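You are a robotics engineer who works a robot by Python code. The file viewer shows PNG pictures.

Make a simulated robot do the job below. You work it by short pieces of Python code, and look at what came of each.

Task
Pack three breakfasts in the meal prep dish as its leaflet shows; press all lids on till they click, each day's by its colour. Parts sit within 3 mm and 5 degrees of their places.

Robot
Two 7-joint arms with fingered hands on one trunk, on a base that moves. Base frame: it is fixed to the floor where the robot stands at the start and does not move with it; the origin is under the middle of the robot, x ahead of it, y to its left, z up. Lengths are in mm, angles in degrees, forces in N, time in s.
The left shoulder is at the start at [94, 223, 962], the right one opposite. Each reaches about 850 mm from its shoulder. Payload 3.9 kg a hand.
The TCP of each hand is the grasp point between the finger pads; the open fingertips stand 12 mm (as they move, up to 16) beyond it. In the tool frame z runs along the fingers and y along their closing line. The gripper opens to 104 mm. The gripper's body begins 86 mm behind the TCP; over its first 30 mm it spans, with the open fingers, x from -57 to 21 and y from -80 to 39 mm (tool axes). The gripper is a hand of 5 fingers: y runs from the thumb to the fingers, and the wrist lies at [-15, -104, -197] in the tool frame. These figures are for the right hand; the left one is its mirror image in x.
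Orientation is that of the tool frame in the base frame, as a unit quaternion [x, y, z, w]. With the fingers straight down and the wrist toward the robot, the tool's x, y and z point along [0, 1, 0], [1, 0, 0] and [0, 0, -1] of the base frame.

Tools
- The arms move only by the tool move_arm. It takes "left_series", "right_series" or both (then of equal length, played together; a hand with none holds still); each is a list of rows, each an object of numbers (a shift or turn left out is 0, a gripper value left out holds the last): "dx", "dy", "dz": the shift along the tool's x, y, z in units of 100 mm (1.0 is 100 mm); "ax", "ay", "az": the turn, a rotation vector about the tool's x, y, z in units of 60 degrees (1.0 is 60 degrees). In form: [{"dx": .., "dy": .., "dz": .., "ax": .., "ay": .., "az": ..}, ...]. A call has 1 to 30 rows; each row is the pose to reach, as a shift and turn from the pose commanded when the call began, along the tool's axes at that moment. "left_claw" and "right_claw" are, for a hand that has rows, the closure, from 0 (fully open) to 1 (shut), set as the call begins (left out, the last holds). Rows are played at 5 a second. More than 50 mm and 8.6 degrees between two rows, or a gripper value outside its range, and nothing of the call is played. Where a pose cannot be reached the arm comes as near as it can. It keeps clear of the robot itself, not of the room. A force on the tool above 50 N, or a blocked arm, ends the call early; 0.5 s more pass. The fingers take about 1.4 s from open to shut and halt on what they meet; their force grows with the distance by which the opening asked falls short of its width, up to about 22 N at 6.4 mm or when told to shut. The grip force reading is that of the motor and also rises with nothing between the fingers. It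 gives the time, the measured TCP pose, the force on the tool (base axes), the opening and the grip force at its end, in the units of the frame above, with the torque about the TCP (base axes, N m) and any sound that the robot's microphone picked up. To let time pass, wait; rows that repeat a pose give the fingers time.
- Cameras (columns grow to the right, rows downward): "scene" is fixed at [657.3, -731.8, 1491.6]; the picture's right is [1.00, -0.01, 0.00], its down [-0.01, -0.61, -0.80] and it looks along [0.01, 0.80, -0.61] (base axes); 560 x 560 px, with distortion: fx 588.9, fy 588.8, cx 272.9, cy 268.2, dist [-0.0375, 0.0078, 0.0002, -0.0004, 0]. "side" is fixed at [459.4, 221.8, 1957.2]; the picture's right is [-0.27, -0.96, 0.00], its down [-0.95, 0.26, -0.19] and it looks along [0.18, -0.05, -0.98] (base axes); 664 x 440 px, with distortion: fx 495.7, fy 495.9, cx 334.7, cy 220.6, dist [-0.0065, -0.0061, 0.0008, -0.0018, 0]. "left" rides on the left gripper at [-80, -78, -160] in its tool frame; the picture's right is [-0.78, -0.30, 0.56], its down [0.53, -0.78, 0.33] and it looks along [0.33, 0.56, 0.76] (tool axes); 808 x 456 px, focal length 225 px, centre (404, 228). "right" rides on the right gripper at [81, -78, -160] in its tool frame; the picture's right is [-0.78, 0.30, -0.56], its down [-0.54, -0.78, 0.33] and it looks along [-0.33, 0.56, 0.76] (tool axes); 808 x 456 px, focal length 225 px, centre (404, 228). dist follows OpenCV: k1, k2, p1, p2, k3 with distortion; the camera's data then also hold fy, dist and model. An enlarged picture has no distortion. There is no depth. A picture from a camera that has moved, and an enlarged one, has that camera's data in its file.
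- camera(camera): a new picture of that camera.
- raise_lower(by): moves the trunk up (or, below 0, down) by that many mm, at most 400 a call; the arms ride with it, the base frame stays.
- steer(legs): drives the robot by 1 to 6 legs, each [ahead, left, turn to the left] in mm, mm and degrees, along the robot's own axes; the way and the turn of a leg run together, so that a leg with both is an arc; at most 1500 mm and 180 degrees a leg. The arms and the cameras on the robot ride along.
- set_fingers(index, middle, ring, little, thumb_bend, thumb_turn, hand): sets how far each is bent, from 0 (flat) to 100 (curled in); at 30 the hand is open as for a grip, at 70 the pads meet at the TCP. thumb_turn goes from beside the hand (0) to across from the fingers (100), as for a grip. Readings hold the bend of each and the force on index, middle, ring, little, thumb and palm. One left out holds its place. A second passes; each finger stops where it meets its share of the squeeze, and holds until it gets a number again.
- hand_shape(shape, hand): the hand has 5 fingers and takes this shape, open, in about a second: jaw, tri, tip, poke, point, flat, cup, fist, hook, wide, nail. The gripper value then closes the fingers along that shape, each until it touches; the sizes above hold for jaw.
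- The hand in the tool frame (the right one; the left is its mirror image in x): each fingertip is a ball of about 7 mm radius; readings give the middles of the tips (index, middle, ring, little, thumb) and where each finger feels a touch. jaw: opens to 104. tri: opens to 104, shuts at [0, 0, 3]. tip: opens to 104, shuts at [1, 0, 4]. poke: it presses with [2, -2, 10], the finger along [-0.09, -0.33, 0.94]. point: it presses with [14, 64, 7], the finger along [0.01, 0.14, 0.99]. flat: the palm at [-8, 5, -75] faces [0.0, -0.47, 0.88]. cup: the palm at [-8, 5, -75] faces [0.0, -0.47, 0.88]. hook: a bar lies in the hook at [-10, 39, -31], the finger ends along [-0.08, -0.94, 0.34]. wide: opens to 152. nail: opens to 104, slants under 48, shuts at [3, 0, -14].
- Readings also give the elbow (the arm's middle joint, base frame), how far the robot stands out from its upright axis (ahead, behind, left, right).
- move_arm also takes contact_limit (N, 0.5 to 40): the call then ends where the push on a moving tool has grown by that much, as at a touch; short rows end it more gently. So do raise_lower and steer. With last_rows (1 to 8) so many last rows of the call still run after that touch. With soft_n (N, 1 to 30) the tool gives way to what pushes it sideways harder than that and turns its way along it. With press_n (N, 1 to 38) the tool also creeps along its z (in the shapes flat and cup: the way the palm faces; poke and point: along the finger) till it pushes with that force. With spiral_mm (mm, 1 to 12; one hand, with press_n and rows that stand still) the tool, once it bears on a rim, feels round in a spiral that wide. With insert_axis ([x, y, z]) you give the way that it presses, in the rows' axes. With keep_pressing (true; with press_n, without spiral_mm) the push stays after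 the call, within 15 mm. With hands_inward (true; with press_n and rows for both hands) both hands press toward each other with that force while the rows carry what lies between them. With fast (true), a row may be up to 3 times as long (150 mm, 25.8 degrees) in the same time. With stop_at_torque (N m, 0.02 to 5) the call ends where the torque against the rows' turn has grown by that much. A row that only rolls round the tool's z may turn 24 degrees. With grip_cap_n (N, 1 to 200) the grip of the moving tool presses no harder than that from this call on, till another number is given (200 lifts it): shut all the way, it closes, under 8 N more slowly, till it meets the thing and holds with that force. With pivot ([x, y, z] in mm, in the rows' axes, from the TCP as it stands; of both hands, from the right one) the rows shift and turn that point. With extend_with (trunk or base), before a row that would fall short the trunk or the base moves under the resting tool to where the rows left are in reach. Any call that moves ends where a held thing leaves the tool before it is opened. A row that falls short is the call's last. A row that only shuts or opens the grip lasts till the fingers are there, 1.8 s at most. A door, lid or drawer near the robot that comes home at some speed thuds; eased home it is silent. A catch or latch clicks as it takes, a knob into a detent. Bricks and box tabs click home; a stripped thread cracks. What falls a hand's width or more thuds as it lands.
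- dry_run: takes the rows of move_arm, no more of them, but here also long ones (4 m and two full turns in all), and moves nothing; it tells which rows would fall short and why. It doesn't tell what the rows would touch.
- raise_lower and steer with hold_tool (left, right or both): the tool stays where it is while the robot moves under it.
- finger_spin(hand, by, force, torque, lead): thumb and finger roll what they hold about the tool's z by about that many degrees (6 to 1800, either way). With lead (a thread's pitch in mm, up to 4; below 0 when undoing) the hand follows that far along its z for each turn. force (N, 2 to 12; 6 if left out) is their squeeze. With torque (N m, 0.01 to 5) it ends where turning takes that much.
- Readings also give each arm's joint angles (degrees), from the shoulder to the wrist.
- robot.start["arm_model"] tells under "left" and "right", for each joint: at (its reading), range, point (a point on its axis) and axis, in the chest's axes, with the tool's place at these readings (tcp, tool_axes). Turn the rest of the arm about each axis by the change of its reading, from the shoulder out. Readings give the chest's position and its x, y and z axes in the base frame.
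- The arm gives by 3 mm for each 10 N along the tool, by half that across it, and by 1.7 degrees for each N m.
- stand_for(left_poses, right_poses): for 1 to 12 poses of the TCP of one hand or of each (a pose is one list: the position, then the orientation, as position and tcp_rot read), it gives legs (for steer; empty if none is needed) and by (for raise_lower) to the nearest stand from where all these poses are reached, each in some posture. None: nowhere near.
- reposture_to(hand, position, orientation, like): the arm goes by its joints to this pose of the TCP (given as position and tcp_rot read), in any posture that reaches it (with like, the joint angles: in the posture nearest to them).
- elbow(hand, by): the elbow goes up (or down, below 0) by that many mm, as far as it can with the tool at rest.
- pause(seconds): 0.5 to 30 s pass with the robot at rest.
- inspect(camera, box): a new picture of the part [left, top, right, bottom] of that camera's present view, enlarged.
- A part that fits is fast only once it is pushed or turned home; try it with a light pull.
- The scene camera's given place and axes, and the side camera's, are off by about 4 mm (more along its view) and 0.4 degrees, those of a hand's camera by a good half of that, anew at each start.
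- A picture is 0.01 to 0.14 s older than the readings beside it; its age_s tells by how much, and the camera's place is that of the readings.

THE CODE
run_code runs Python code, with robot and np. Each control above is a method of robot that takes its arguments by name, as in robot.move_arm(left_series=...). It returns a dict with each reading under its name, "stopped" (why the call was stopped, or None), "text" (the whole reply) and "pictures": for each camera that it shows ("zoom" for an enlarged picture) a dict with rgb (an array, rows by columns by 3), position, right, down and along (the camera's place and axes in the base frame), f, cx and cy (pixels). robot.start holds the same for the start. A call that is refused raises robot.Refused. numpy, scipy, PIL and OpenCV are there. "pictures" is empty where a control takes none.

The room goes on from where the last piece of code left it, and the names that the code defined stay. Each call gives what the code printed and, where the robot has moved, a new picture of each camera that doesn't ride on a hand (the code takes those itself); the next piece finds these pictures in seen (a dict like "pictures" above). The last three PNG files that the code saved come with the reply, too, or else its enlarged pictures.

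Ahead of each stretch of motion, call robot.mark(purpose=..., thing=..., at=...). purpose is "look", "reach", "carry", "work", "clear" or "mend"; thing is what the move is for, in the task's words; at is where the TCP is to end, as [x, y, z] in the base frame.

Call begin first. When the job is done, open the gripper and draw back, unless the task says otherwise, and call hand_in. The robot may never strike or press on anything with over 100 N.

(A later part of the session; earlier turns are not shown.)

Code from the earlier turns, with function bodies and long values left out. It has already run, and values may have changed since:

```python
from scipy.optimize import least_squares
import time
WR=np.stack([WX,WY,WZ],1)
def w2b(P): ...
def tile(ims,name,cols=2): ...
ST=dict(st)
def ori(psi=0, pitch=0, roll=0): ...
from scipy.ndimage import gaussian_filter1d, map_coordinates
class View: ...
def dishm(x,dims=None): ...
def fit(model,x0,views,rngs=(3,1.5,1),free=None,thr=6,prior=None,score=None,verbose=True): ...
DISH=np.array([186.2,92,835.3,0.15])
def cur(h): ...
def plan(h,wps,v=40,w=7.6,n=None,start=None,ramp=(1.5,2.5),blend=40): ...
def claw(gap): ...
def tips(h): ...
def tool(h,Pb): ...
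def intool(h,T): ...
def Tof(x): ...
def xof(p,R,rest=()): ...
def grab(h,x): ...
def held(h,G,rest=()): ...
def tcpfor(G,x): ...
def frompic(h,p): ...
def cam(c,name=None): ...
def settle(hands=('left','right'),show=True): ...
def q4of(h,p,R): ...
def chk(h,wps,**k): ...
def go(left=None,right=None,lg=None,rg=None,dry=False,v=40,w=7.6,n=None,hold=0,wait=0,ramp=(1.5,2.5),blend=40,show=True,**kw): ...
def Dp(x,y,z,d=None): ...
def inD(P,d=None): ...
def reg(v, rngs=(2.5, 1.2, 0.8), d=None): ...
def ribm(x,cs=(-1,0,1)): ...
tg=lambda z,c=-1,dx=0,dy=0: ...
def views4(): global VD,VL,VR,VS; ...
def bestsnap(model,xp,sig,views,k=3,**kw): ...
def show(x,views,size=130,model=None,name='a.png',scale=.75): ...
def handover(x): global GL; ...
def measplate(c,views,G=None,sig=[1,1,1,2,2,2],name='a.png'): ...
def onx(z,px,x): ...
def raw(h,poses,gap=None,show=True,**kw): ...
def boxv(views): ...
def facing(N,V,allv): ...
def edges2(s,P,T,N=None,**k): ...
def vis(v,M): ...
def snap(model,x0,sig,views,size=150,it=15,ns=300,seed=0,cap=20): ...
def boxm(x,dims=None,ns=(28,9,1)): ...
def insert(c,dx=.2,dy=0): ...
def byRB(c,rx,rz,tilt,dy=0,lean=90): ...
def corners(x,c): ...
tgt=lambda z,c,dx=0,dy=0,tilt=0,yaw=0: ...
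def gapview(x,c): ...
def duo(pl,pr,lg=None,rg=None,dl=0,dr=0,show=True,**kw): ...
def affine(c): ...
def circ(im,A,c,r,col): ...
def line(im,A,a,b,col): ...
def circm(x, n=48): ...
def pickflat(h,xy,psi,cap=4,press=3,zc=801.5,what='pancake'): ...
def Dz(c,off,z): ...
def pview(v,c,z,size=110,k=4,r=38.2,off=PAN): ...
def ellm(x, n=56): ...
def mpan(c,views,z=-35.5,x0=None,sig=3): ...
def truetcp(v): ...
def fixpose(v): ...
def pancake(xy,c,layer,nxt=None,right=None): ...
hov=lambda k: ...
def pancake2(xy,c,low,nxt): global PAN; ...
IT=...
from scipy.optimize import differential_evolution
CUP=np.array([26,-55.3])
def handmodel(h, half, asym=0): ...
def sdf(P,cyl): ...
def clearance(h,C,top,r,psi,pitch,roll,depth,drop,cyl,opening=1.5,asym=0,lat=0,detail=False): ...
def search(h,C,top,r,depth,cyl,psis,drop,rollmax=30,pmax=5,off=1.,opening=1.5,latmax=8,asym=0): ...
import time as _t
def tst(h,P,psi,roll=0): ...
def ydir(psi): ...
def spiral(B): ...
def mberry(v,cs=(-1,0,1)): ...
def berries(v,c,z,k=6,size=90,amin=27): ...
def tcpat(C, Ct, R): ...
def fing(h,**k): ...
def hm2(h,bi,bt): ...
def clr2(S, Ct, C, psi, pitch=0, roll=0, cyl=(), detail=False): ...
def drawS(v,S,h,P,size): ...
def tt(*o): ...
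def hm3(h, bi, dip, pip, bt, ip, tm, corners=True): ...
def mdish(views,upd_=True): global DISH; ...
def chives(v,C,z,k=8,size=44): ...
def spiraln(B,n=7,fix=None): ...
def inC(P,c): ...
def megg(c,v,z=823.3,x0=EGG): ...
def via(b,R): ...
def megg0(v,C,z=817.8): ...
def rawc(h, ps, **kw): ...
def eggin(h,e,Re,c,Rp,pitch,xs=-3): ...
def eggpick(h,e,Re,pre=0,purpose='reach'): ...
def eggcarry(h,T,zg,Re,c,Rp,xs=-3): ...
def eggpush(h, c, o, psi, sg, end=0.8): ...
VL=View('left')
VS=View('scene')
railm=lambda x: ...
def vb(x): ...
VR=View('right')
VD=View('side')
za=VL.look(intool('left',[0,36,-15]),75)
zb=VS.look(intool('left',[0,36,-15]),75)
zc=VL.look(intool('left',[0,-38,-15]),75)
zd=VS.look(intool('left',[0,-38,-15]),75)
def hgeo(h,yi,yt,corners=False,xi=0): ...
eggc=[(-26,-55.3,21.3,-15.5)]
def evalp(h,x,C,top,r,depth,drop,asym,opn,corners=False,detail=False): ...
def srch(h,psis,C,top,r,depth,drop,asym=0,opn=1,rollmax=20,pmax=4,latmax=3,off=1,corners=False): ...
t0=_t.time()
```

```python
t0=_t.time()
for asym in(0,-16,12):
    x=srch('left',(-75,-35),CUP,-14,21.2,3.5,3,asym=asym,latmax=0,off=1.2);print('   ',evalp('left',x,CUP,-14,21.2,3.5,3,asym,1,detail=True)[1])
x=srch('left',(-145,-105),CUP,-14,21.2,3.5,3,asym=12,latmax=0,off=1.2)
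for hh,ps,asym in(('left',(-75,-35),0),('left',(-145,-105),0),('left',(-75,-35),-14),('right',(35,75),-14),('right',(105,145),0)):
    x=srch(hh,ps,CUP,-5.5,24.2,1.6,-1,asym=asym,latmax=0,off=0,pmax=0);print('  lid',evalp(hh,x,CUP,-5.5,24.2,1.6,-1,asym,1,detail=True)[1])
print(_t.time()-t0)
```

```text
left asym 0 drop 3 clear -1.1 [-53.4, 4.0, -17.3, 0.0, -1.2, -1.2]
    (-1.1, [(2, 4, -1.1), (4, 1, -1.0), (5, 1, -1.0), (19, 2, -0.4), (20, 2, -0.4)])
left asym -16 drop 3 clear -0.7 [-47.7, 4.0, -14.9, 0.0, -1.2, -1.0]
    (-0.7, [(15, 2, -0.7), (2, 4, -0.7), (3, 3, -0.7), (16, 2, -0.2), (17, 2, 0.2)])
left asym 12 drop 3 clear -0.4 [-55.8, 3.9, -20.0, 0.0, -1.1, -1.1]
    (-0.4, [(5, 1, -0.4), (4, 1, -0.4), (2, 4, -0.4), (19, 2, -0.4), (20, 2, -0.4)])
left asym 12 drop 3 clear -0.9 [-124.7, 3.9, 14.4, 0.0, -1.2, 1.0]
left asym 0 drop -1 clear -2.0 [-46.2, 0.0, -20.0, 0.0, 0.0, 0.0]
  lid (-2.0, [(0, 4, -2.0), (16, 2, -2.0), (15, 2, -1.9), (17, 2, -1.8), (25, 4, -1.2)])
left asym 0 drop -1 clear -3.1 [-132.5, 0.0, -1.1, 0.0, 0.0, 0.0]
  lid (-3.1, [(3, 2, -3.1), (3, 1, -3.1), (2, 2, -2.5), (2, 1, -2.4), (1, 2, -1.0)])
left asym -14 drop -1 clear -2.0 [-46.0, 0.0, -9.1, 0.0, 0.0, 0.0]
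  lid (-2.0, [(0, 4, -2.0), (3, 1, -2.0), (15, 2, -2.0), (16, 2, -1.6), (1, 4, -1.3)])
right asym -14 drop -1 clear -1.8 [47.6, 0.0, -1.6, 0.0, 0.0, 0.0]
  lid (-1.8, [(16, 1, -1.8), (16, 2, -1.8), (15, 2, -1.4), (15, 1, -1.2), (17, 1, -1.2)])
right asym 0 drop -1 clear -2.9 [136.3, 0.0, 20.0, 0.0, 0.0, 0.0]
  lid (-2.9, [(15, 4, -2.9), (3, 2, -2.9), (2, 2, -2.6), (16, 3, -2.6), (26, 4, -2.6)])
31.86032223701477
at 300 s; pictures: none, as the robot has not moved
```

```python
def evall(h,x,drop,asym=0,opn=1,detail=False):
    psi,pit,roll,lat,ox,oy=x;r=24.2;hi=np.sqrt((r+6.7)**2-lat**2);ht=np.sqrt((r+8)**2-lat**2);out=[]
    for o in(0,opn):
        S=hgeo(h,asym+hi+o,asym-ht-o);out.append(clr2(S,np.array([lat,asym,3.6]),[CUP[0]+ox,CUP[1]+oy,-7.1+drop],psi,pit,roll,[(-26,-55.3,20,-15.5)],detail))
    return out if detail else min(out)
def srchl(h,psis,drop,pmax,latmax,off,asym=0,rollmax=20):
    s=differential_evolution(lambda x:-evall(h,x,drop,asym),[psis,(-pmax,pmax+1e-6),(-rollmax,rollmax+1e-6),(-latmax,latmax+1e-6),(-off,off+1e-6),(-off,off+1e-6)],maxiter=25,popsize=8,seed=1,polish=False)
    print(h,'drop',drop,'clear %.1f'%-s.fun,np.round(s.x,1).tolist(),evall(h,s.x,drop,asym,detail=True)[1][1][:4]);return s.x
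for drop,pm,lm,of in((-1,0,5,1.3),(1,0,5,1.3),(3,0,5,1.3),(0,6,5,1.3),(0,6,5,0),(3,0,3,0),(0,0,9,1.3)):
    srchl('left',(-75,-30),drop,pm,lm,of)
srchl('left',(-150,-105),1,6,5,1.3)
```

```text
left drop -1 clear -0.2 [-50.1, 0.0, -8.9, -3.8, -1.2, -1.3] [(3, 1, -0.2), (1, 3, -0.1), (1, 4, -0.1), (0, 4, 0.1)]
left drop 1 clear 0.6 [-50.3, 0.0, 1.2, -4.8, -1.3, -1.3] [(3, 1, 0.6), (0, 3, 0.7), (1, 3, 0.7), (16, 2, 1.0)]
left drop 3 clear 1.4 [-50.6, 0.0, -5.7, -4.5, -1.3, -1.3] [(2, 1, 1.4), (0, 3, 1.4), (16, 2, 1.4), (25, 4, 1.5)]
left drop 0 clear 1.0 [-52.5, 5.7, 3.3, -4.8, -1.3, 0.0] [(0, 3, 1.0), (25, 4, 1.0), (2, 1, 1.1), (15, 7, 1.1)]
left drop 0 clear 0.6 [-51.3, 6.0, 3.9, -5.0, 0.0, 0.0] [(0, 3, 0.6), (2, 1, 0.6), (18, 2, 0.6), (25, 4, 0.6)]
left drop 3 clear 0.2 [-48.1, 0.0, -5.4, -3.0, 0.0, 0.0] [(25, 4, 0.2), (2, 1, 0.2), (16, 2, 0.2), (0, 3, 0.2)]
left drop 0 clear 0.3 [-54.1, 0.0, 3.9, -7.5, -1.3, -1.3] [(3, 1, 0.3), (1, 3, 0.3), (0, 3, 0.3), (2, 1, 1.1)]
left drop 1 clear 0.7 [-127.7, 5.9, -5.5, 3.4, -1.1, 1.3] [(1, 2, 0.7), (2, 1, 0.7), (1, 1, 0.8), (2, 2, 1.2)]
at 300 s; pictures: none, as the robot has not moved
```

```python
views4()
for k in('c1','l1','l2','l3'):
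    x0=np.r_[IT[k][:3],IT[k][3]];x,_=fit(circm,x0,[VS,VD] if k!='c1' else [VS],rngs=(1.5,1,.8),free=[0,1,2,3] if k!='c1' else [0,1,3])
    if k[0]=='l': IT[k]=x
x,_=fit(circm,IT['c2'],[VS,VD],rngs=(1.2,1,.8),free=[0,1,2,3])
def regto(v,Ms,rngs=(2.5,1.2,.8)):
    P=np.concatenate([m[0] for m in Ms]);T=np.concatenate([m[1] for m in Ms])
    for rg in rngs:
        e=v.edges(P,T,rng=rg)
        def f(y):
            v.d=y;q=v.resid(P,e)/.25;return np.r_[q/np.sqrt(1+q*q/2)*.5,y[:3]/1.2,y[3:]/.12]
        so=least_squares(f,v.d.copy());v.d=so.x
    print('reg',v.c,v.d[:3]@WR,np.round(v.d[3:],2).tolist(),int(e['ok'].sum()),round(float(np.median(np.abs(v.resid(P,e)))),2))
    ST[v.c+'_position']=list(w2b(truetcp(v)))
for k in('c1','c2'): fit(circm,IT[k],[VL],rngs=(2,1.2,.8),free=[0,1,2])
print(IT['c1'],IT['c2'])
regto(VL,[circm(IT[k]) for k in('c1','c2','l1','l2')]+[dishm(DISH)]);print(cur('left')[0])
tile([VL.look(IT['c2'][:3],70,circm(IT['c2'])[0])['shown'],VS.look(IT['c2'][:3],70,circm(IT['c2'])[0])['shown']],'a.png')
```

```text
[-286.63, 336.87, 815.79, 21.29] [('scene', 38, 0.11)]
[-65.58, 335.1, 798.7, 24.14] [('scene', 48, 0.11), ('side', 48, 0.1)]
[-65.47, 261.77, 798.69, 24.15] [('scene', 48, 0.1), ('side', 48, 0.1)]
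[-257.23, 34.71, 798.74, 24.26] [('scene', 47, 0.1), ('side', 48, 0.08)]
[-215.63, 336.48, 816.62, 20.86] [('scene', 46, 0.11), ('side', 40, 0.19)]
[-292.08, 341.38, 804.85, 21.24] [('left', 30, 0.14)]
[-216.62, 340.28, 807.66, 21.16] [('left', 45, 0.18)]
[-286.5  336.8  815.8   21.2] [-216.2  336.8  816.    21.2]
reg left [-1.7  1.6 -0.4] [0.09, -0.05, -0.01] 174 0.1
[-218.1  337.5  838.2]
at 300 s; pictures: a.png
```

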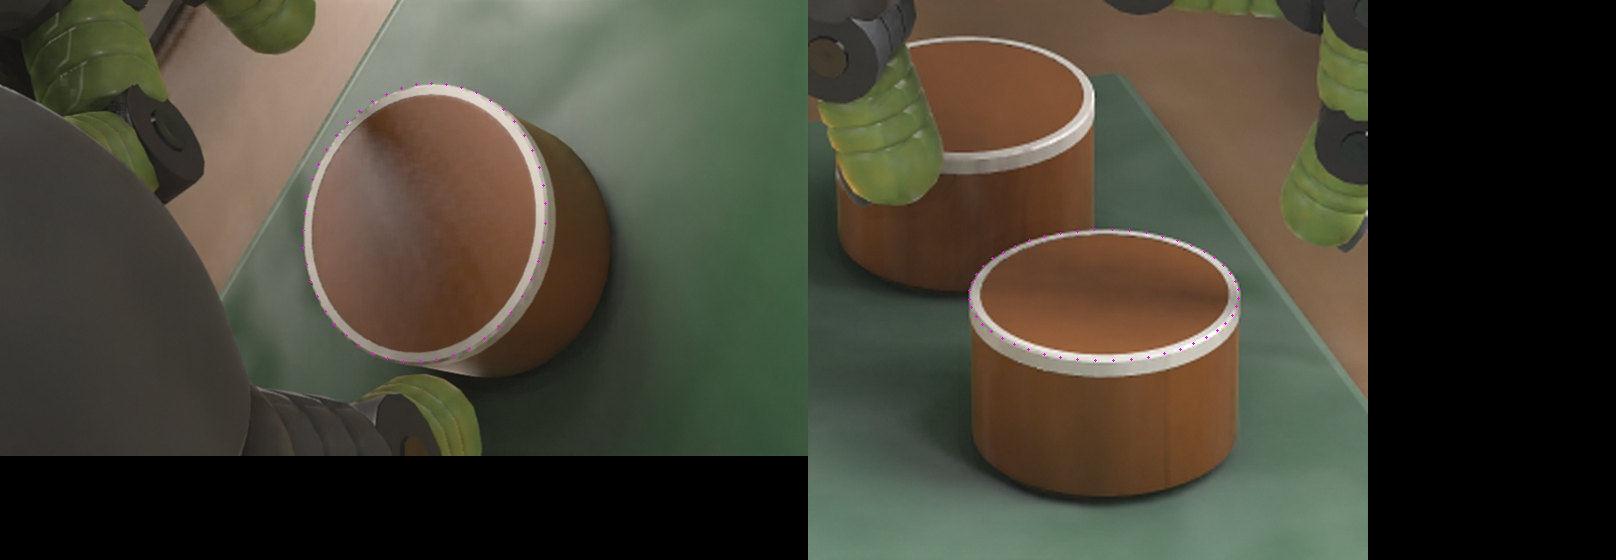

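```python
def falls(col):
    s=gaussian_filter1d(col[...,2]*.6+col[...,1]*.4,1.5,axis=1);return np.concatenate([s[:,:1]*0,np.cumsum(np.minimum(np.diff(s,axis=1),0),1)],1)
def rises(col): return falls(-col)
views4()
xc2,_=fit(circm,np.r_[IT['c2'][:3],19.3],[VS,VD],rngs=(2,1.2,.8),score=falls)
xc3,_=fit(circm,np.r_[IT['c3'][:3],19.3],[VS,VD],rngs=(2,1.2,.8),score=falls)
xc1,_=fit(circm,np.r_[IT['c1'][:2],xc2[2:]],[VS],rngs=(2,1.2,.8),score=falls,free=[0,1,3])
for x in(xc1,xc2): fit(circm,x,[VL],rngs=(3,1.5,.8),score=falls,free=[0,1,3]);fit(circm,x,[VL],rngs=(3,1.5,.8),score=falls,free=[0,1,2])
fit(circm,xc3,[VR],rngs=(5,3,1.5,.8),score=falls,free=[0,1,3]);print(cur('left')[0],cur('right')[0])
tile([VD.look(xc2[:3],60,circm(xc2)[0])['shown'],VS.look(xc2[:3],60,circm(xc2)[0])['shown']],'a.png')
```

```text
[-216.34, 336.72, 816.03, 19.48] [('scene', 48, 0.1), ('side', 38, 0.08)]
[559.21, 350.38, 816.14, 19.5] [('scene', 33, 0.18), ('side', 48, 0.09)]
[-286.5, 336.9, 816.03, 19.34] [('scene', 34, 0.01)]
[-284.83, 334.69, 816.03, 19.45] [('left', 28, 0.01)]
[-284.32, 334.12, 816.99, 19.34] [('left', 28, 0.01)]
[-214.46, 334.96, 816.03, 19.52] [('left', 48, 0.0)]
[-214.4, 334.7, 816.46, 19.48] [('left', 48, 0.0)]
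[557.33, 349.37, 816.14, 19.38] [('right', 48, 0.01)]
[-216.3  335.6  838.4] [562.7 349.5 833.4]
at 300 s; pictures: a.png
```

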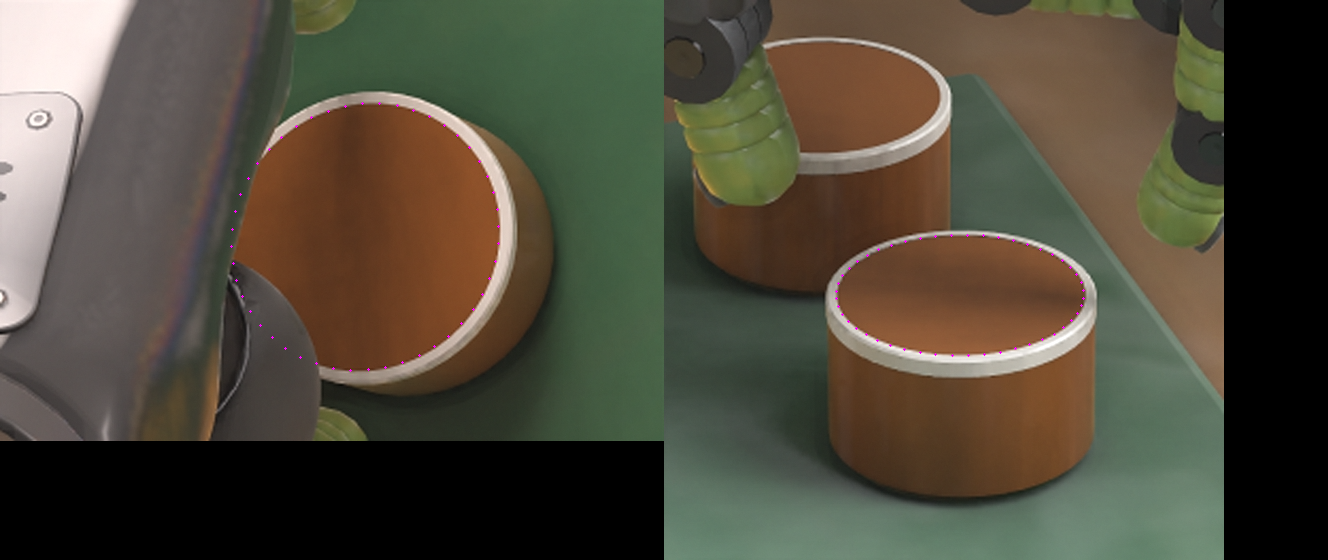

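```python
RS=19.46
def mcup(v,x0,tilt=False,z=True,rngs=(4,2,1,.7)):
    x,E=fit(circm,np.r_[x0[:3],RS,0,0],[v] if not isinstance(v,list) else v,rngs=rngs,score=falls,free=[0,1]+([2] if z else [])+([4,5] if tilt else []));return x
h='left';Rc=ori(-30,4,-12);CC=np.array([0,-.6,3.6]);xc=np.array([-214.45,334.9,816.2])
T=tcpat(xc+[0,0,-5.2],CC,Rc)
robot.mark(purpose='reach',thing='syrup cup',at=list(w2b(T)))
w=[(T+[0,0,15],Rc,4),(T,Rc)];chk(h,w,v=10)
raw(h,plan(h,w,v=10,ramp=(1,2)))
time.sleep(.5);VL=View('left');xc=mcup(VL,xc)
def relcup(h,xc):
    t=tips(h)[[0,4]];print('cup in tool',tool(h,w2b(xc[:3])),'ball depths',xc[2]-t[:,2],'mid offset',t.mean(0)[:2]-xc[:2])
relcup(h,xc);print(tcpat(xc[:3]+[0,0,-5.2],CC,Rc)-cur(h)[0])
tile([VL.look(xc[:3],100,circm(xc)[0])['shown'],View('scene').look(xc[:3],100)],'a.png')
```

```text
left [(30, 29), (20, 12), (20, 'X'), (20, 'X'), (20, 'X'), (20, 'X')] [ 76  27 -60   7 110 -64 -65] elbow [-181.5  -12.7 1077.4]
t 301.1 stopped: None {}
  left [-212.5  336.1  831.5] [-30.1   3.5  -9.5] F [-0.1 -0.2 -0.7] gap 53.0 grip 0.3 ff [0.0, 0.0, 0.1, 0.0, 0.1, 0.0] q [ 78  27 -71   7 118 -63 -62]
  >> ['left hand out of reach, approached as far as the arm can: row 3 (row 3: the arm is stretched; short by 8.0 mm and 3.0 degrees)']
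[-215.38, 335.91, 817.81, 19.46, 0.0, 0.0] [('left', 48, 0.0)]
cup in tool [ 2.9 -1.7 13.9] ball depths [-12.1  -9.2] mid offset [1.3 0.6]
[ -1.3   0.2 -15.9]
at 301 s; pictures: scene, side, a.png
```

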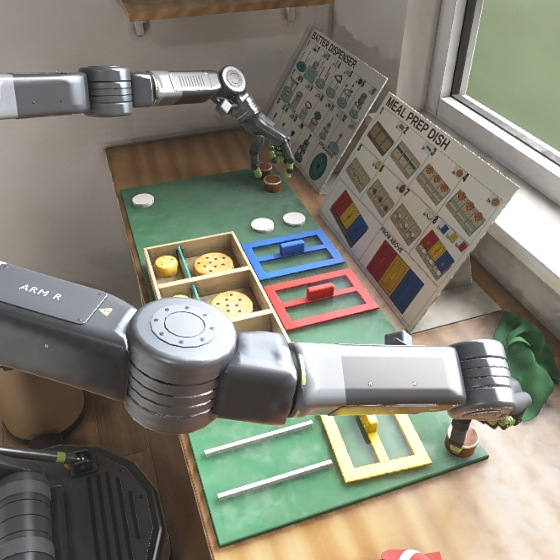

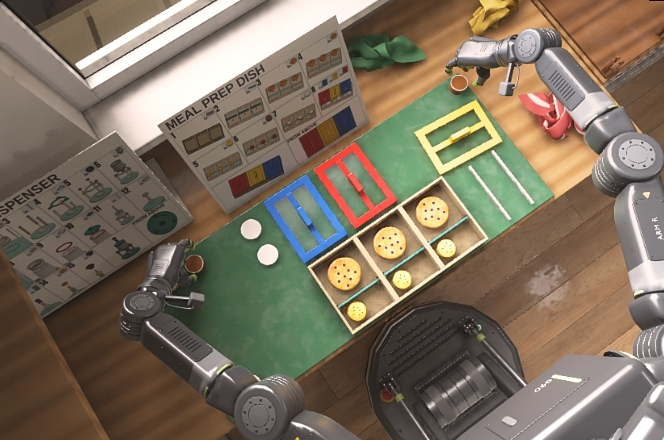

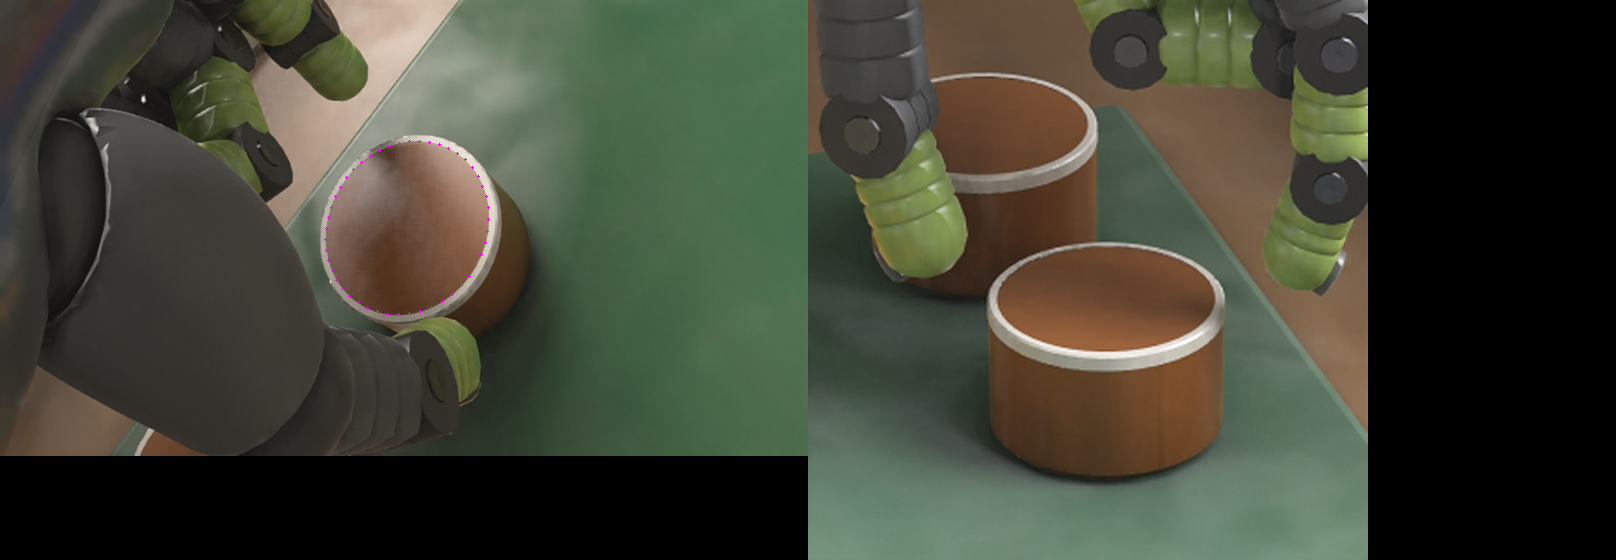

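```python
for nm,x in(('c2',xc2),('c1',xc1)):
    for roll in(-12,-6,0):
        print(nm,roll,[(ps,round(q4of('left',tcpat(x[:3]+[0,0,-5],CC,ori(ps,4,roll)),ori(ps,4,roll)))) for ps in(-30,-20,-10,0,10,20)])
for roll in(0,-6,-12,-18):
    s=differential_evolution(lambda x:-evalp('left',[x[0],4,roll,x[1],-1.2,-1],CUP,-14,21.2,3,4,0,1),[(-70,-40),(-1.5,1.5)],maxiter=15,popsize=8,seed=1,polish=False);print(roll,round(-s.fun,1),s.x)
```

```text
c2 -12 [(-30, 20), (-20, 23), (-10, 40), (0, 50), (10, 57), (20, 61)]
c2 -6 [(-30, 20), (-20, 37), (-10, 47), (0, 54), (10, 59), (20, 62)]
c2 0 [(-30, 35), (-20, 46), (-10, 53), (0, 57), (10, 60), (20, 62)]
c1 -12 [(-30, 20), (-20, 20), (-10, 20), (0, 31), (10, 43), (20, 50)]
c1 -6 [(-30, 20), (-20, 20), (-10, 25), (0, 39), (10, 46), (20, 51)]
c1 0 [(-30, 20), (-20, 22), (-10, 37), (0, 45), (10, 49), (20, 52)]
0 -2.6 [-53.1  -1.5]
-6 -1.5 [-52.8  -1.5]
-12 -0.5 [-52.6  -1.5]
-18 -0.3 [-51.1  -1.5]
at 301 s; pictures: none, as the robot has not moved
```

```python
Rc=ori(-6,4,-14);xc=np.array([-215.0,335.4,816.6]);CC=np.array([-1.0,-.6,3.6])
T=tcpat(xc+[0,0,-5.2],CC,Rc);w=[(T+[0,0,12],ori(-12,4,-12),4),(T,Rc)];chk(h,w,v=10)
assert q4of(h,T,Rc)>33
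raw(h,plan(h,w,v=10,ramp=(1,2)))
time.sleep(.5);VL=View('left');xc=mcup(VL,xc)
relcup(h,xc);print(tcpat(xc[:3]+[0,0,-5.2],CC,Rc)-cur(h)[0])
tile([VL.look(xc[:3],100,circm(xc)[0])['shown'],View('scene').look(xc[:3],100)],'a.png')
```

```text
left [(20, 'X'), (29, 'X'), (37, 'X'), (42, 'X'), (43, 'X'), (43, 'X')] [ -66  -23 -147    2 -164 -115  172] elbow [  91.7 -583.6 1064.2]
t 303.2 stopped: None {}
  left [-215.3  335.   812.9] [ -6.1   4.1 -14. ] F [-0.2 -0.  -0.7] gap 53.0 grip 0.0 ff [0.1, 0.0, 0.0, 0.0, 0.1, 0.0] q [ 71  44 -76  46 104 -39 -14]
[-214.72, 335.41, 816.72, 19.46, 0.0, 0.0] [('left', 48, 0.01)]
cup in tool [-2.4  1.  -3. ] ball depths [5.5 8.9] mid offset [-1.2 -1.3]
[-0.1  1.1  1.6]
at 303 s; pictures: scene, side, a.png
```

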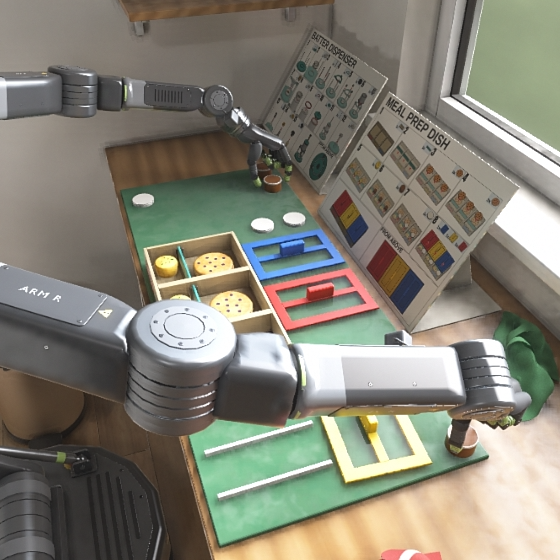

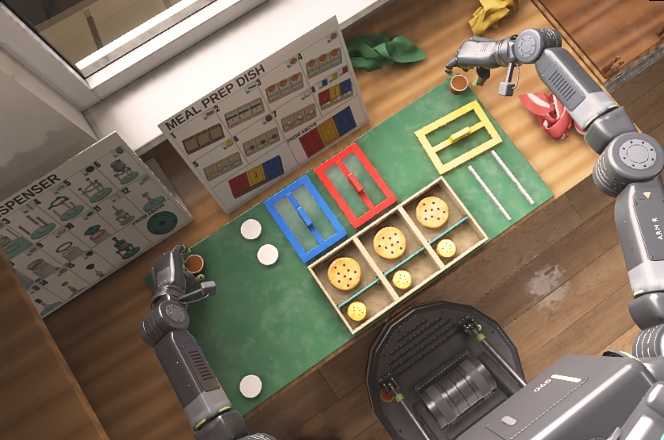

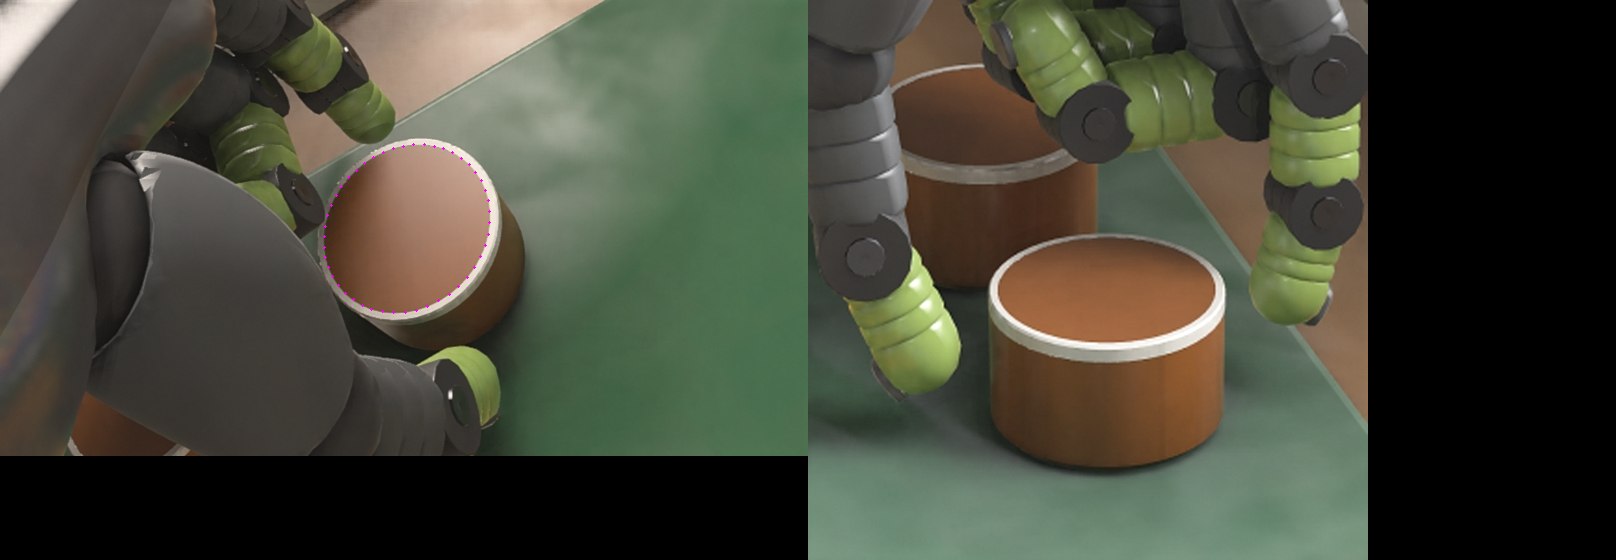

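```python
p,R=cur(h);q=p+[0,1.0,1.8]
r=raw(h,[(q,R)]*5,gap=0,grip_cap_n=4);print(r[h+'_fingertips'])
time.sleep(.3);VL=View('left');xc=mcup(VL,xc,tilt=True);relcup(h,xc)
tile([VL.look(xc[:3],100,circm(xc)[0])['shown'],View('scene').look(xc[:3],100)],'a.png')
```

```text
t 305.3 stopped: None {}
  left [-214.3  335.5  815.2] [ -6.1   4.1 -14. ] F [0.3 0.4 0.7] gap 39.1 grip 3.6 ff [3.1, 0.0, 0.1, 0.1, 3.1, 0.0] q [ 71  44 -76  46 103 -40 -14]
  >> ['left_mean force: [-0.09, -0.04, 0.18]', 'left_touch: [[0.4, 20.4, 3.1], -, -, -, [-1.4, -21.1, 3.3]]']
[[-1.0, 24.2, 3.6], [7.8, -4.8, -54.8], [24.9, -6.2, -61.8], [36.0, -5.8, -68.3], [0.0, -28.0, 2.7]]
[-214.18, 334.88, 817.08, 19.46, 0.04, -0.44] [('left', 48, 0.01)]
cup in tool [-2.4 -0.3 -1.4] ball depths [3.6 6.4] mid offset [-0.9 -1.2]
at 305 s; pictures: scene, side, a.png
```

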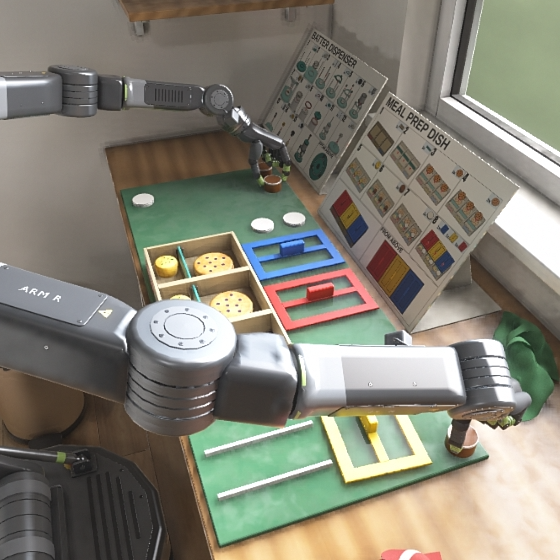

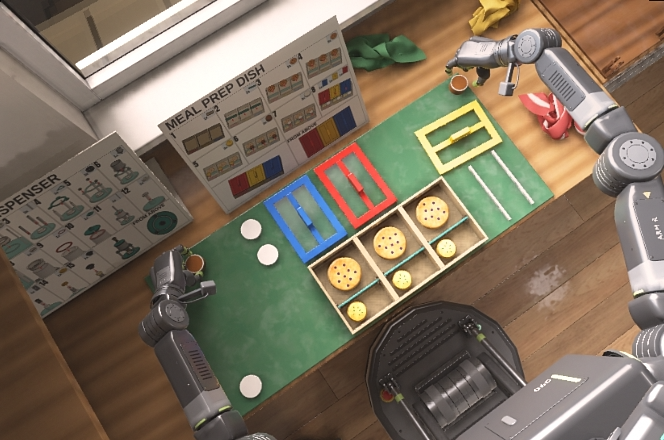

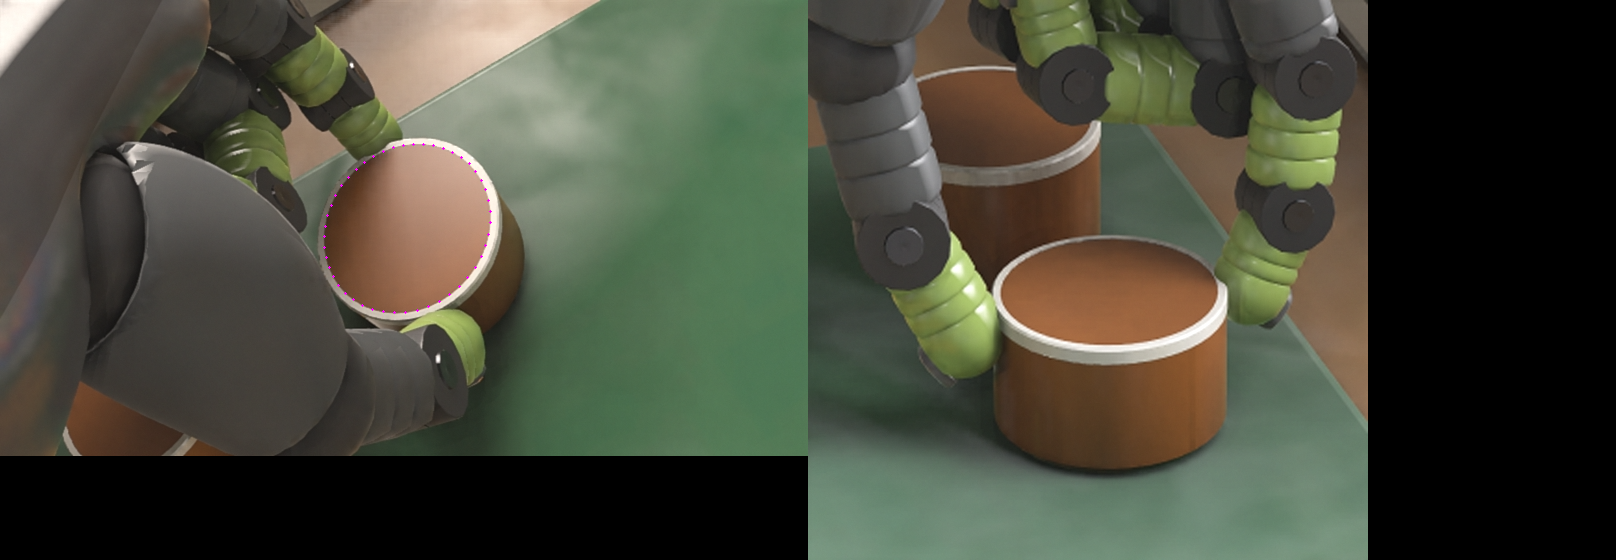

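```python
c=-1;Ct=tool(h,w2b(xc[:3]));Rp=ori(-52,4,-14);off=CUP+np.array([-1.2,-1.0])
Th=tcpat(Dz(c,off,18),Ct,Rp);p,R=cur(h)
robot.mark(purpose='carry',thing='syrup cup into MON',at=list(w2b(Th-[0,0,28])))
w=[(p+[0,0,10],R,3),(p+[12,-12,62],R,30),(Th+[0,0,28],Rp,16),(Th,Rp)];chk(h,w)
r=raw(h,plan(h,w,v=34,ramp=(3.5,4)));assert not r['stopped']
time.sleep(.5);VL=View('left');fixpose(VL);VS=View('scene');xc=mcup(VL,intool(h,Ct),tilt=True);relcup(h,xc);print(inC(xc,c),inC(tips(h),c)[[0,4]])
mcup([VL,VS],xc,tilt=True)
tile([VL.look(xc[:3],120,circm(xc)[0])['shown'],VS.look(xc[:3],130)],'a.png')
```

```text
left [(47, 45), (56, 54), (66, 64), (75, 68), (83, 61), (90, 54), (96, 48), (102, 42), (107, 37), (112, 32), (117, 27), (121, 23), (124, 19), (124, 20), (123, 20)] [ 67  57 -83 124  71 -42  19] elbow [-316.1 -127.1 1066.5]
t 309.9 stopped: None {}
  left [ 82.7  37.3 850.6] [-51.8   4.2 -13.8] F [-0.4  0.4  0.3] gap 39.4 grip 4.3 ff [3.1, 0.1, 0.1, 0.0, 3.0, 0.0] q [ 69  57 -86 124  70 -41  20]
  >> ['left_touch: [[0.2, 20.6, 3.1], -, -, -, [-0.9, -21.7, 2.8]]']
reg left [-0.4  0.2 -1. ] [0.02, 0.07, -0.02] 167 0.17
[83.12, 35.36, 852.75, 19.46, 0.77, 0.08] [('left', 48, 0.0)]
cup in tool [-2.2 -0.2 -0.9] ball depths [3. 6.] mid offset [-1.5 -0.4]
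[ 25.5 -55.6  16.9] [[ 44.6 -40.   14. ]
 [  3.4 -71.9  11. ]]
[82.99, 35.08, 853.22, 19.46, 0.69, -0.11] [('left', 48, 0.05), ('scene', 43, 0.01)]
at 310 s; pictures: scene, side, a.png
```

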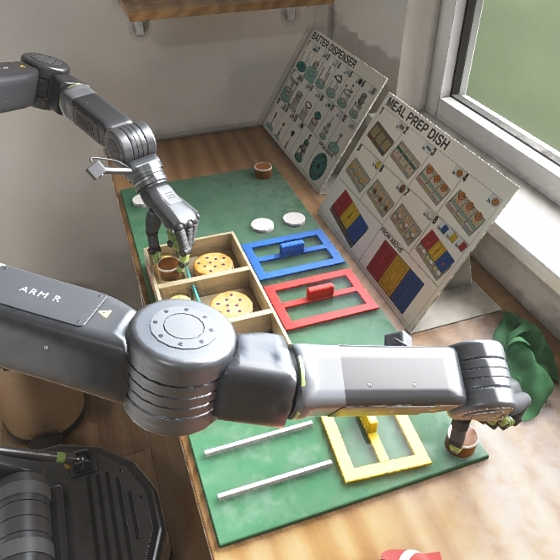

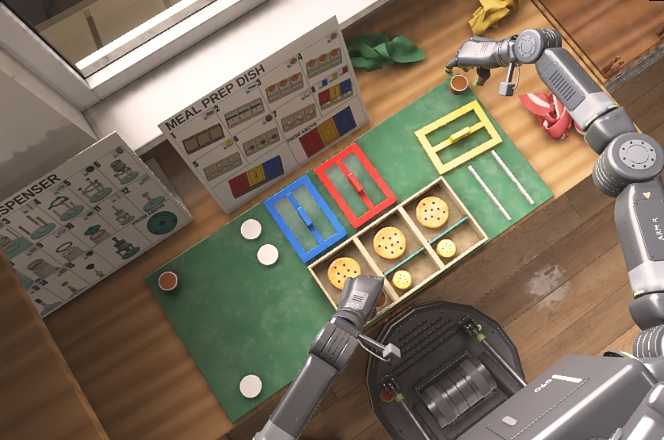

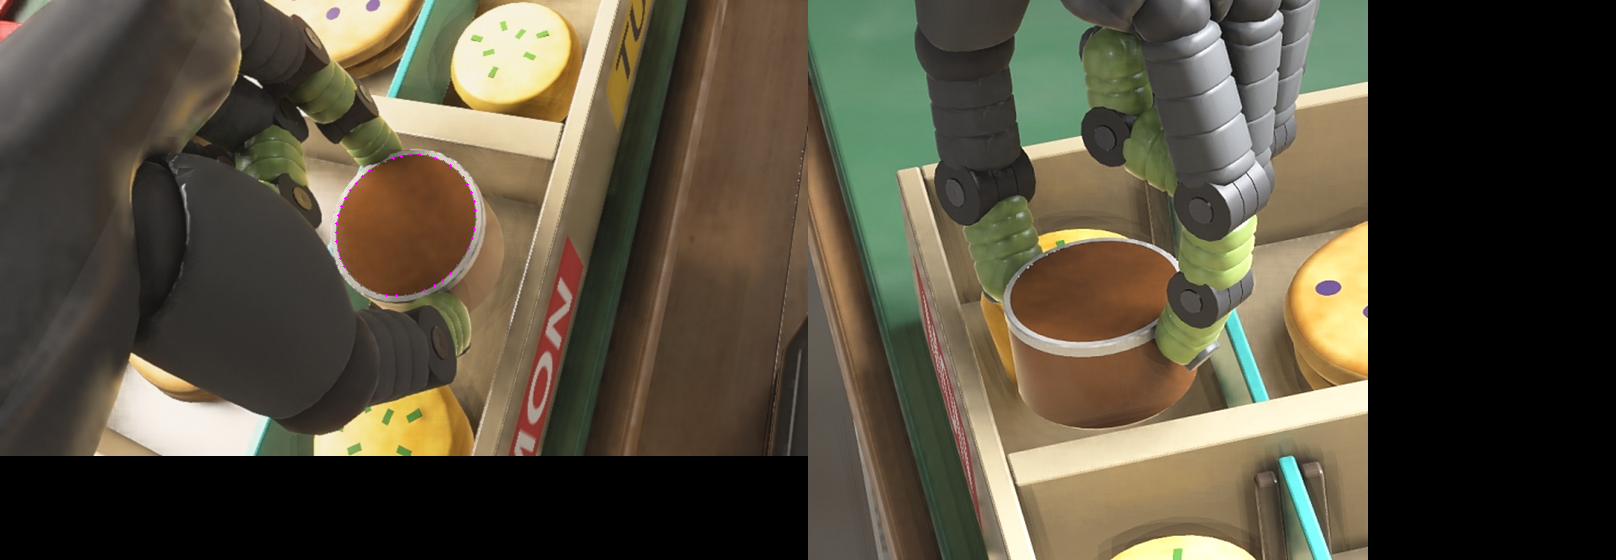

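```python
Ct=tool(h,w2b(xc[:3]));print(ST[h+'_fingertips'])
def cupclr(h,Ct,psi,pit,roll,ox,oy,drop,ys=((25,-28),(28.3,-29.8)),detail=False):
    o=[clr2(hgeo(h,*y),Ct,[CUP[0]+ox,CUP[1]+oy,-14.2+drop],psi,pit,roll,eggc,detail) for y in ys];return o if detail else min(o)
for drop in(1,2,3,4,5):
    b=max((cupclr(h,Ct,ps,4,-14,-1.2,oy,drop),ps,oy) for ps in(-48,-50,-52,-54,-56) for oy in(-1.2,-.6,0));print(drop,np.round(b,1),cupclr(h,Ct,b[1],4,-14,-1.2,b[2],drop,detail=True)[0][0])
drop=3;b=max((cupclr(h,Ct,ps,4,-14,-1.2,oy,drop),ps,oy) for ps in(-48,-50,-52,-54,-56) for oy in(-1.2,-.6,0))
Rp=ori(b[1],4,-14);Tf=tcpat(Dz(c,CUP+[-1.2,b[2]],-14.2+drop),Ct,Rp)
r=raw(h,plan(h,[(Tf+[0,0,23],Rp,1),(Tf,Rp)],v=5,ramp=(1,1)),contact_limit=2.5)
time.sleep(.4);VL=View('left');fixpose(VL);VS=View('scene');xc=mcup([VL,VS],intool(h,Ct),tilt=True);print(inC(xc,c)-[*CUP,-14.2],cur(h)[0]-Tf)
tile([VL.look(xc[:3],120,circm(xc)[0])['shown'],VS.look(xc[:3],130)],'a.png')
```

```text
[[-1.0, 24.2, 3.6], [7.8, -4.8, -54.8], [24.9, -6.2, -61.8], [36.0, -5.8, -68.3], [0.0, -28.0, 2.7]]
1 [ -1.2 -52.   -1.2] -0.2
2 [ -1.  -52.   -1.2] -0.2
3 [ -0.8 -52.   -1.2] -0.1
4 [ -0.5 -52.   -0.6] 0.7
5 [  0.1 -52.   -0.6] 1.0
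t 311.8 stopped: None {}
  left [ 80.9  36.2 824.1] [-51.8   4.1 -13.8] F [-0.1 -0.1 -1.5] gap 39.4 grip 3.9 ff [3.0, 0.1, 0.0, 0.1, 3.0, 0.1] q [ 66  56 -87 121  67 -38  19]
  >> ['left_touch: [[0.7, 20.1, 2.7], -, -, -, [-1.4, -22.1, 2.9]]']
reg left [0.3 0.3 1. ] [-0.0, -0.06, -0.05] 166 0.19
[81.38, 33.89, 824.49, 19.46, 0.71, 0.01] [('left', 48, 0.05), ('scene', 43, 0.05)]
[-2.2 -1.7  2.9] [-0.9 -0.3 -0.5]
at 312 s; pictures: scene, side, a.png
```

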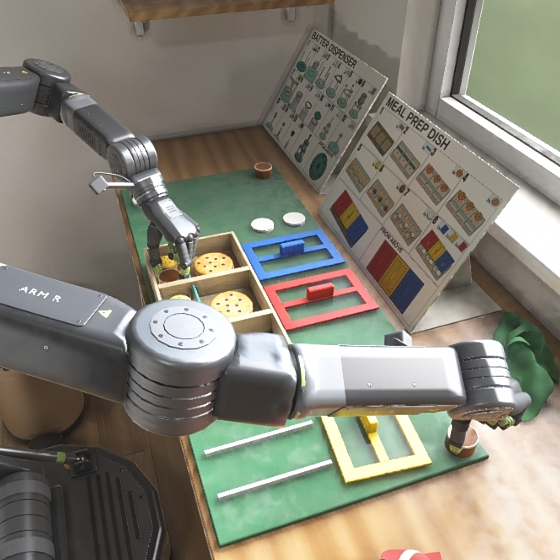

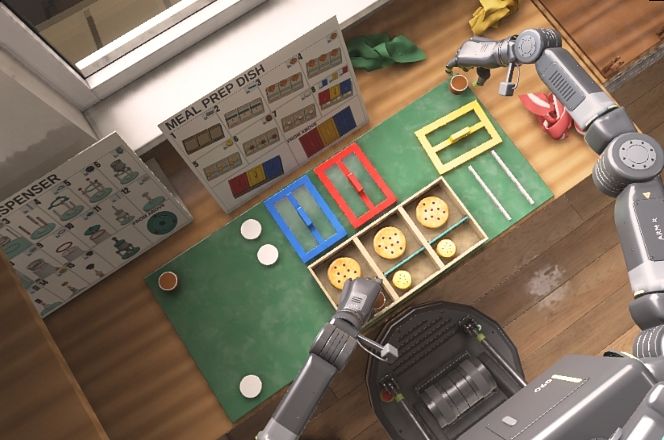

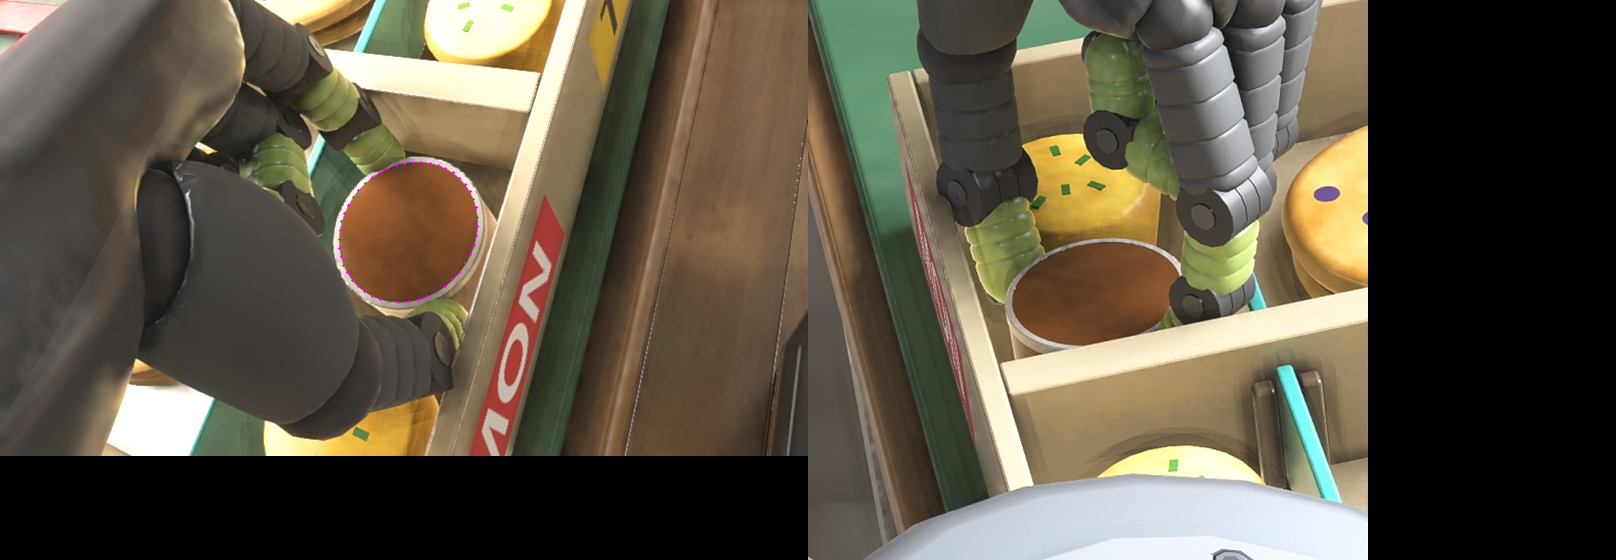

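```python
p,R=cur(h);d=np.array([1.3,1.0,-2.2])
r=raw(h,[(p+d*s,R) for s in(.5,1,1)],contact_limit=2)
time.sleep(.4);VL=View('left');fixpose(VL);VS=View('scene');xc=mcup([VL,VS],intool(h,Ct),tilt=True);print(inC(xc,c)-[*CUP,-14.2],cur(h)[0]-p)
tile([VL.look(xc[:3],120,circm(xc)[0])['shown'],VS.look(xc[:3],130)],'a.png')
```

```text
t 312.6 stopped: None {}
  left [ 81.9  37.1 822. ] [-51.8   4.1 -13.8] F [-0.4  0.4  0.1] gap 38.9 grip 3.8 ff [3.6, 0.0, 0.1, 0.1, 3.2, 0.0] q [ 65  56 -87 121  67 -38  19]
  >> ['left_touch: [[-0.1, 20.3, 2.9], -, -, -, [-0.8, -22.1, 2.4]]']
reg left [ 0.2  0.1 -0.2] [-0.0, 0.04, -0.13] 168 0.19
[82.87, 35.45, 822.8, 19.46, 0.19, -0.41] [('left', 48, 0.03), ('scene', 38, 0.02)]
[-0.7 -0.2  1.2] [ 1.6  1.5 -1.6]
at 313 s; pictures: scene, side, a.png
```

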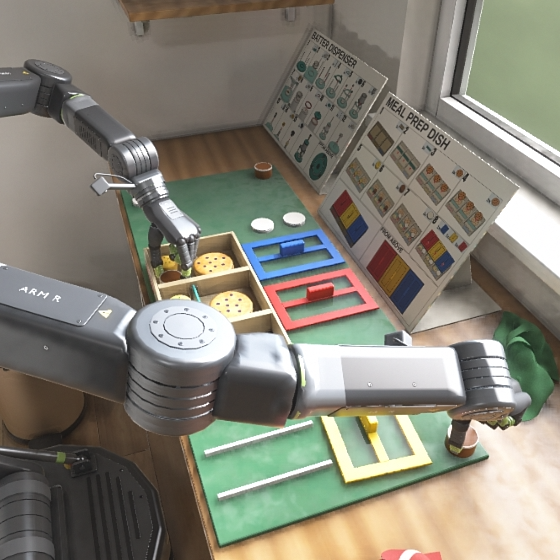

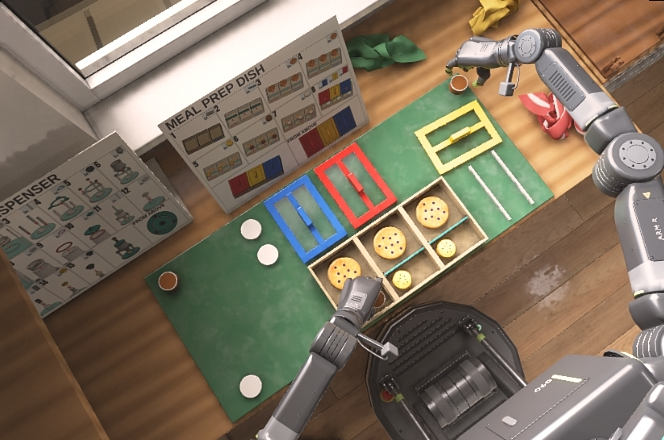

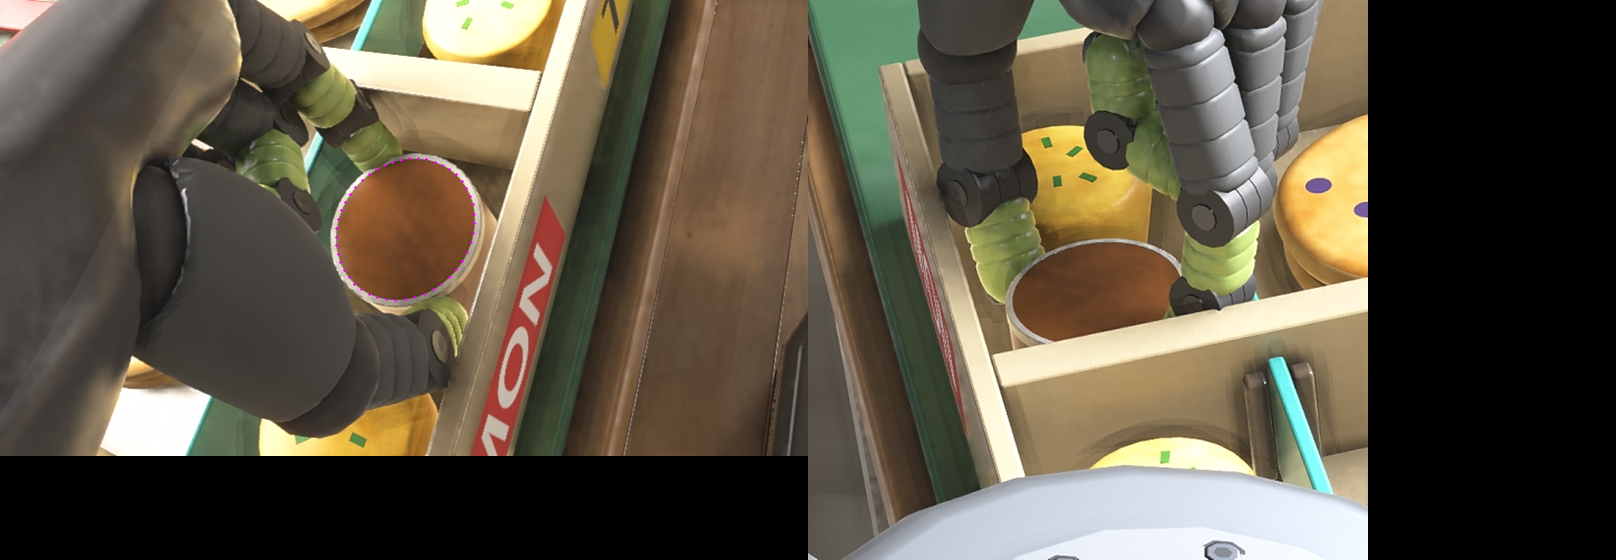

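```python
p,R=cur(h)
robot.mark(purpose='clear',thing='syrup cup, now in MON',at=list(w2b(p+[0,0,30])))
r=raw(h,[(p+[-.3,0,z],R) for z in(0,0,1.5,4,9,18,30)],gap=44)
time.sleep(.3);VL=View('left');VS=View('scene');VD=View('side');mdish([VD,VS]);fixpose(VL);xc=mcup([VL,VS],Dz(c,CUP,-14.2),tilt=True);print(inC(xc,c)-[*CUP,-14.2]);megg(c,VS)
tile([VL.look(xc[:3],120,circm(xc)[0])['shown'],VS.look(xc[:3],130)],'a.png')
```

```text
t 315.1 stopped: None {}
  left [ 84.6  37.8 850.7] [-51.8   4.1 -13.8] F [-0.3 -0.4 -0.5] gap 44.1 grip 0.0 ff [0.0, 0.0, 0.1, 0.1, 0.0, 0.1] q [ 68  57 -86 124  70 -41  20]
[183.9, 90.97, 835.8, 0.04] [('side', 201, 0.1), ('scene', 151, 0.2)]
dish moved by [0.03, -0.0, 0.0, 0.0]
reg left [ 0.1 -0.1 -1. ] [0.05, 0.07, -0.07] 166 0.19
[82.14, 34.82, 822.64, 19.46, -0.17, 0.06] [('left', 40, 0.04), ('scene', 41, 0.06)]
[-1.5 -0.8  1. ]
egg -1 scene 6 [-0.03, 0.02] rms 0.22
at 315 s; pictures: scene, side, a.png
```

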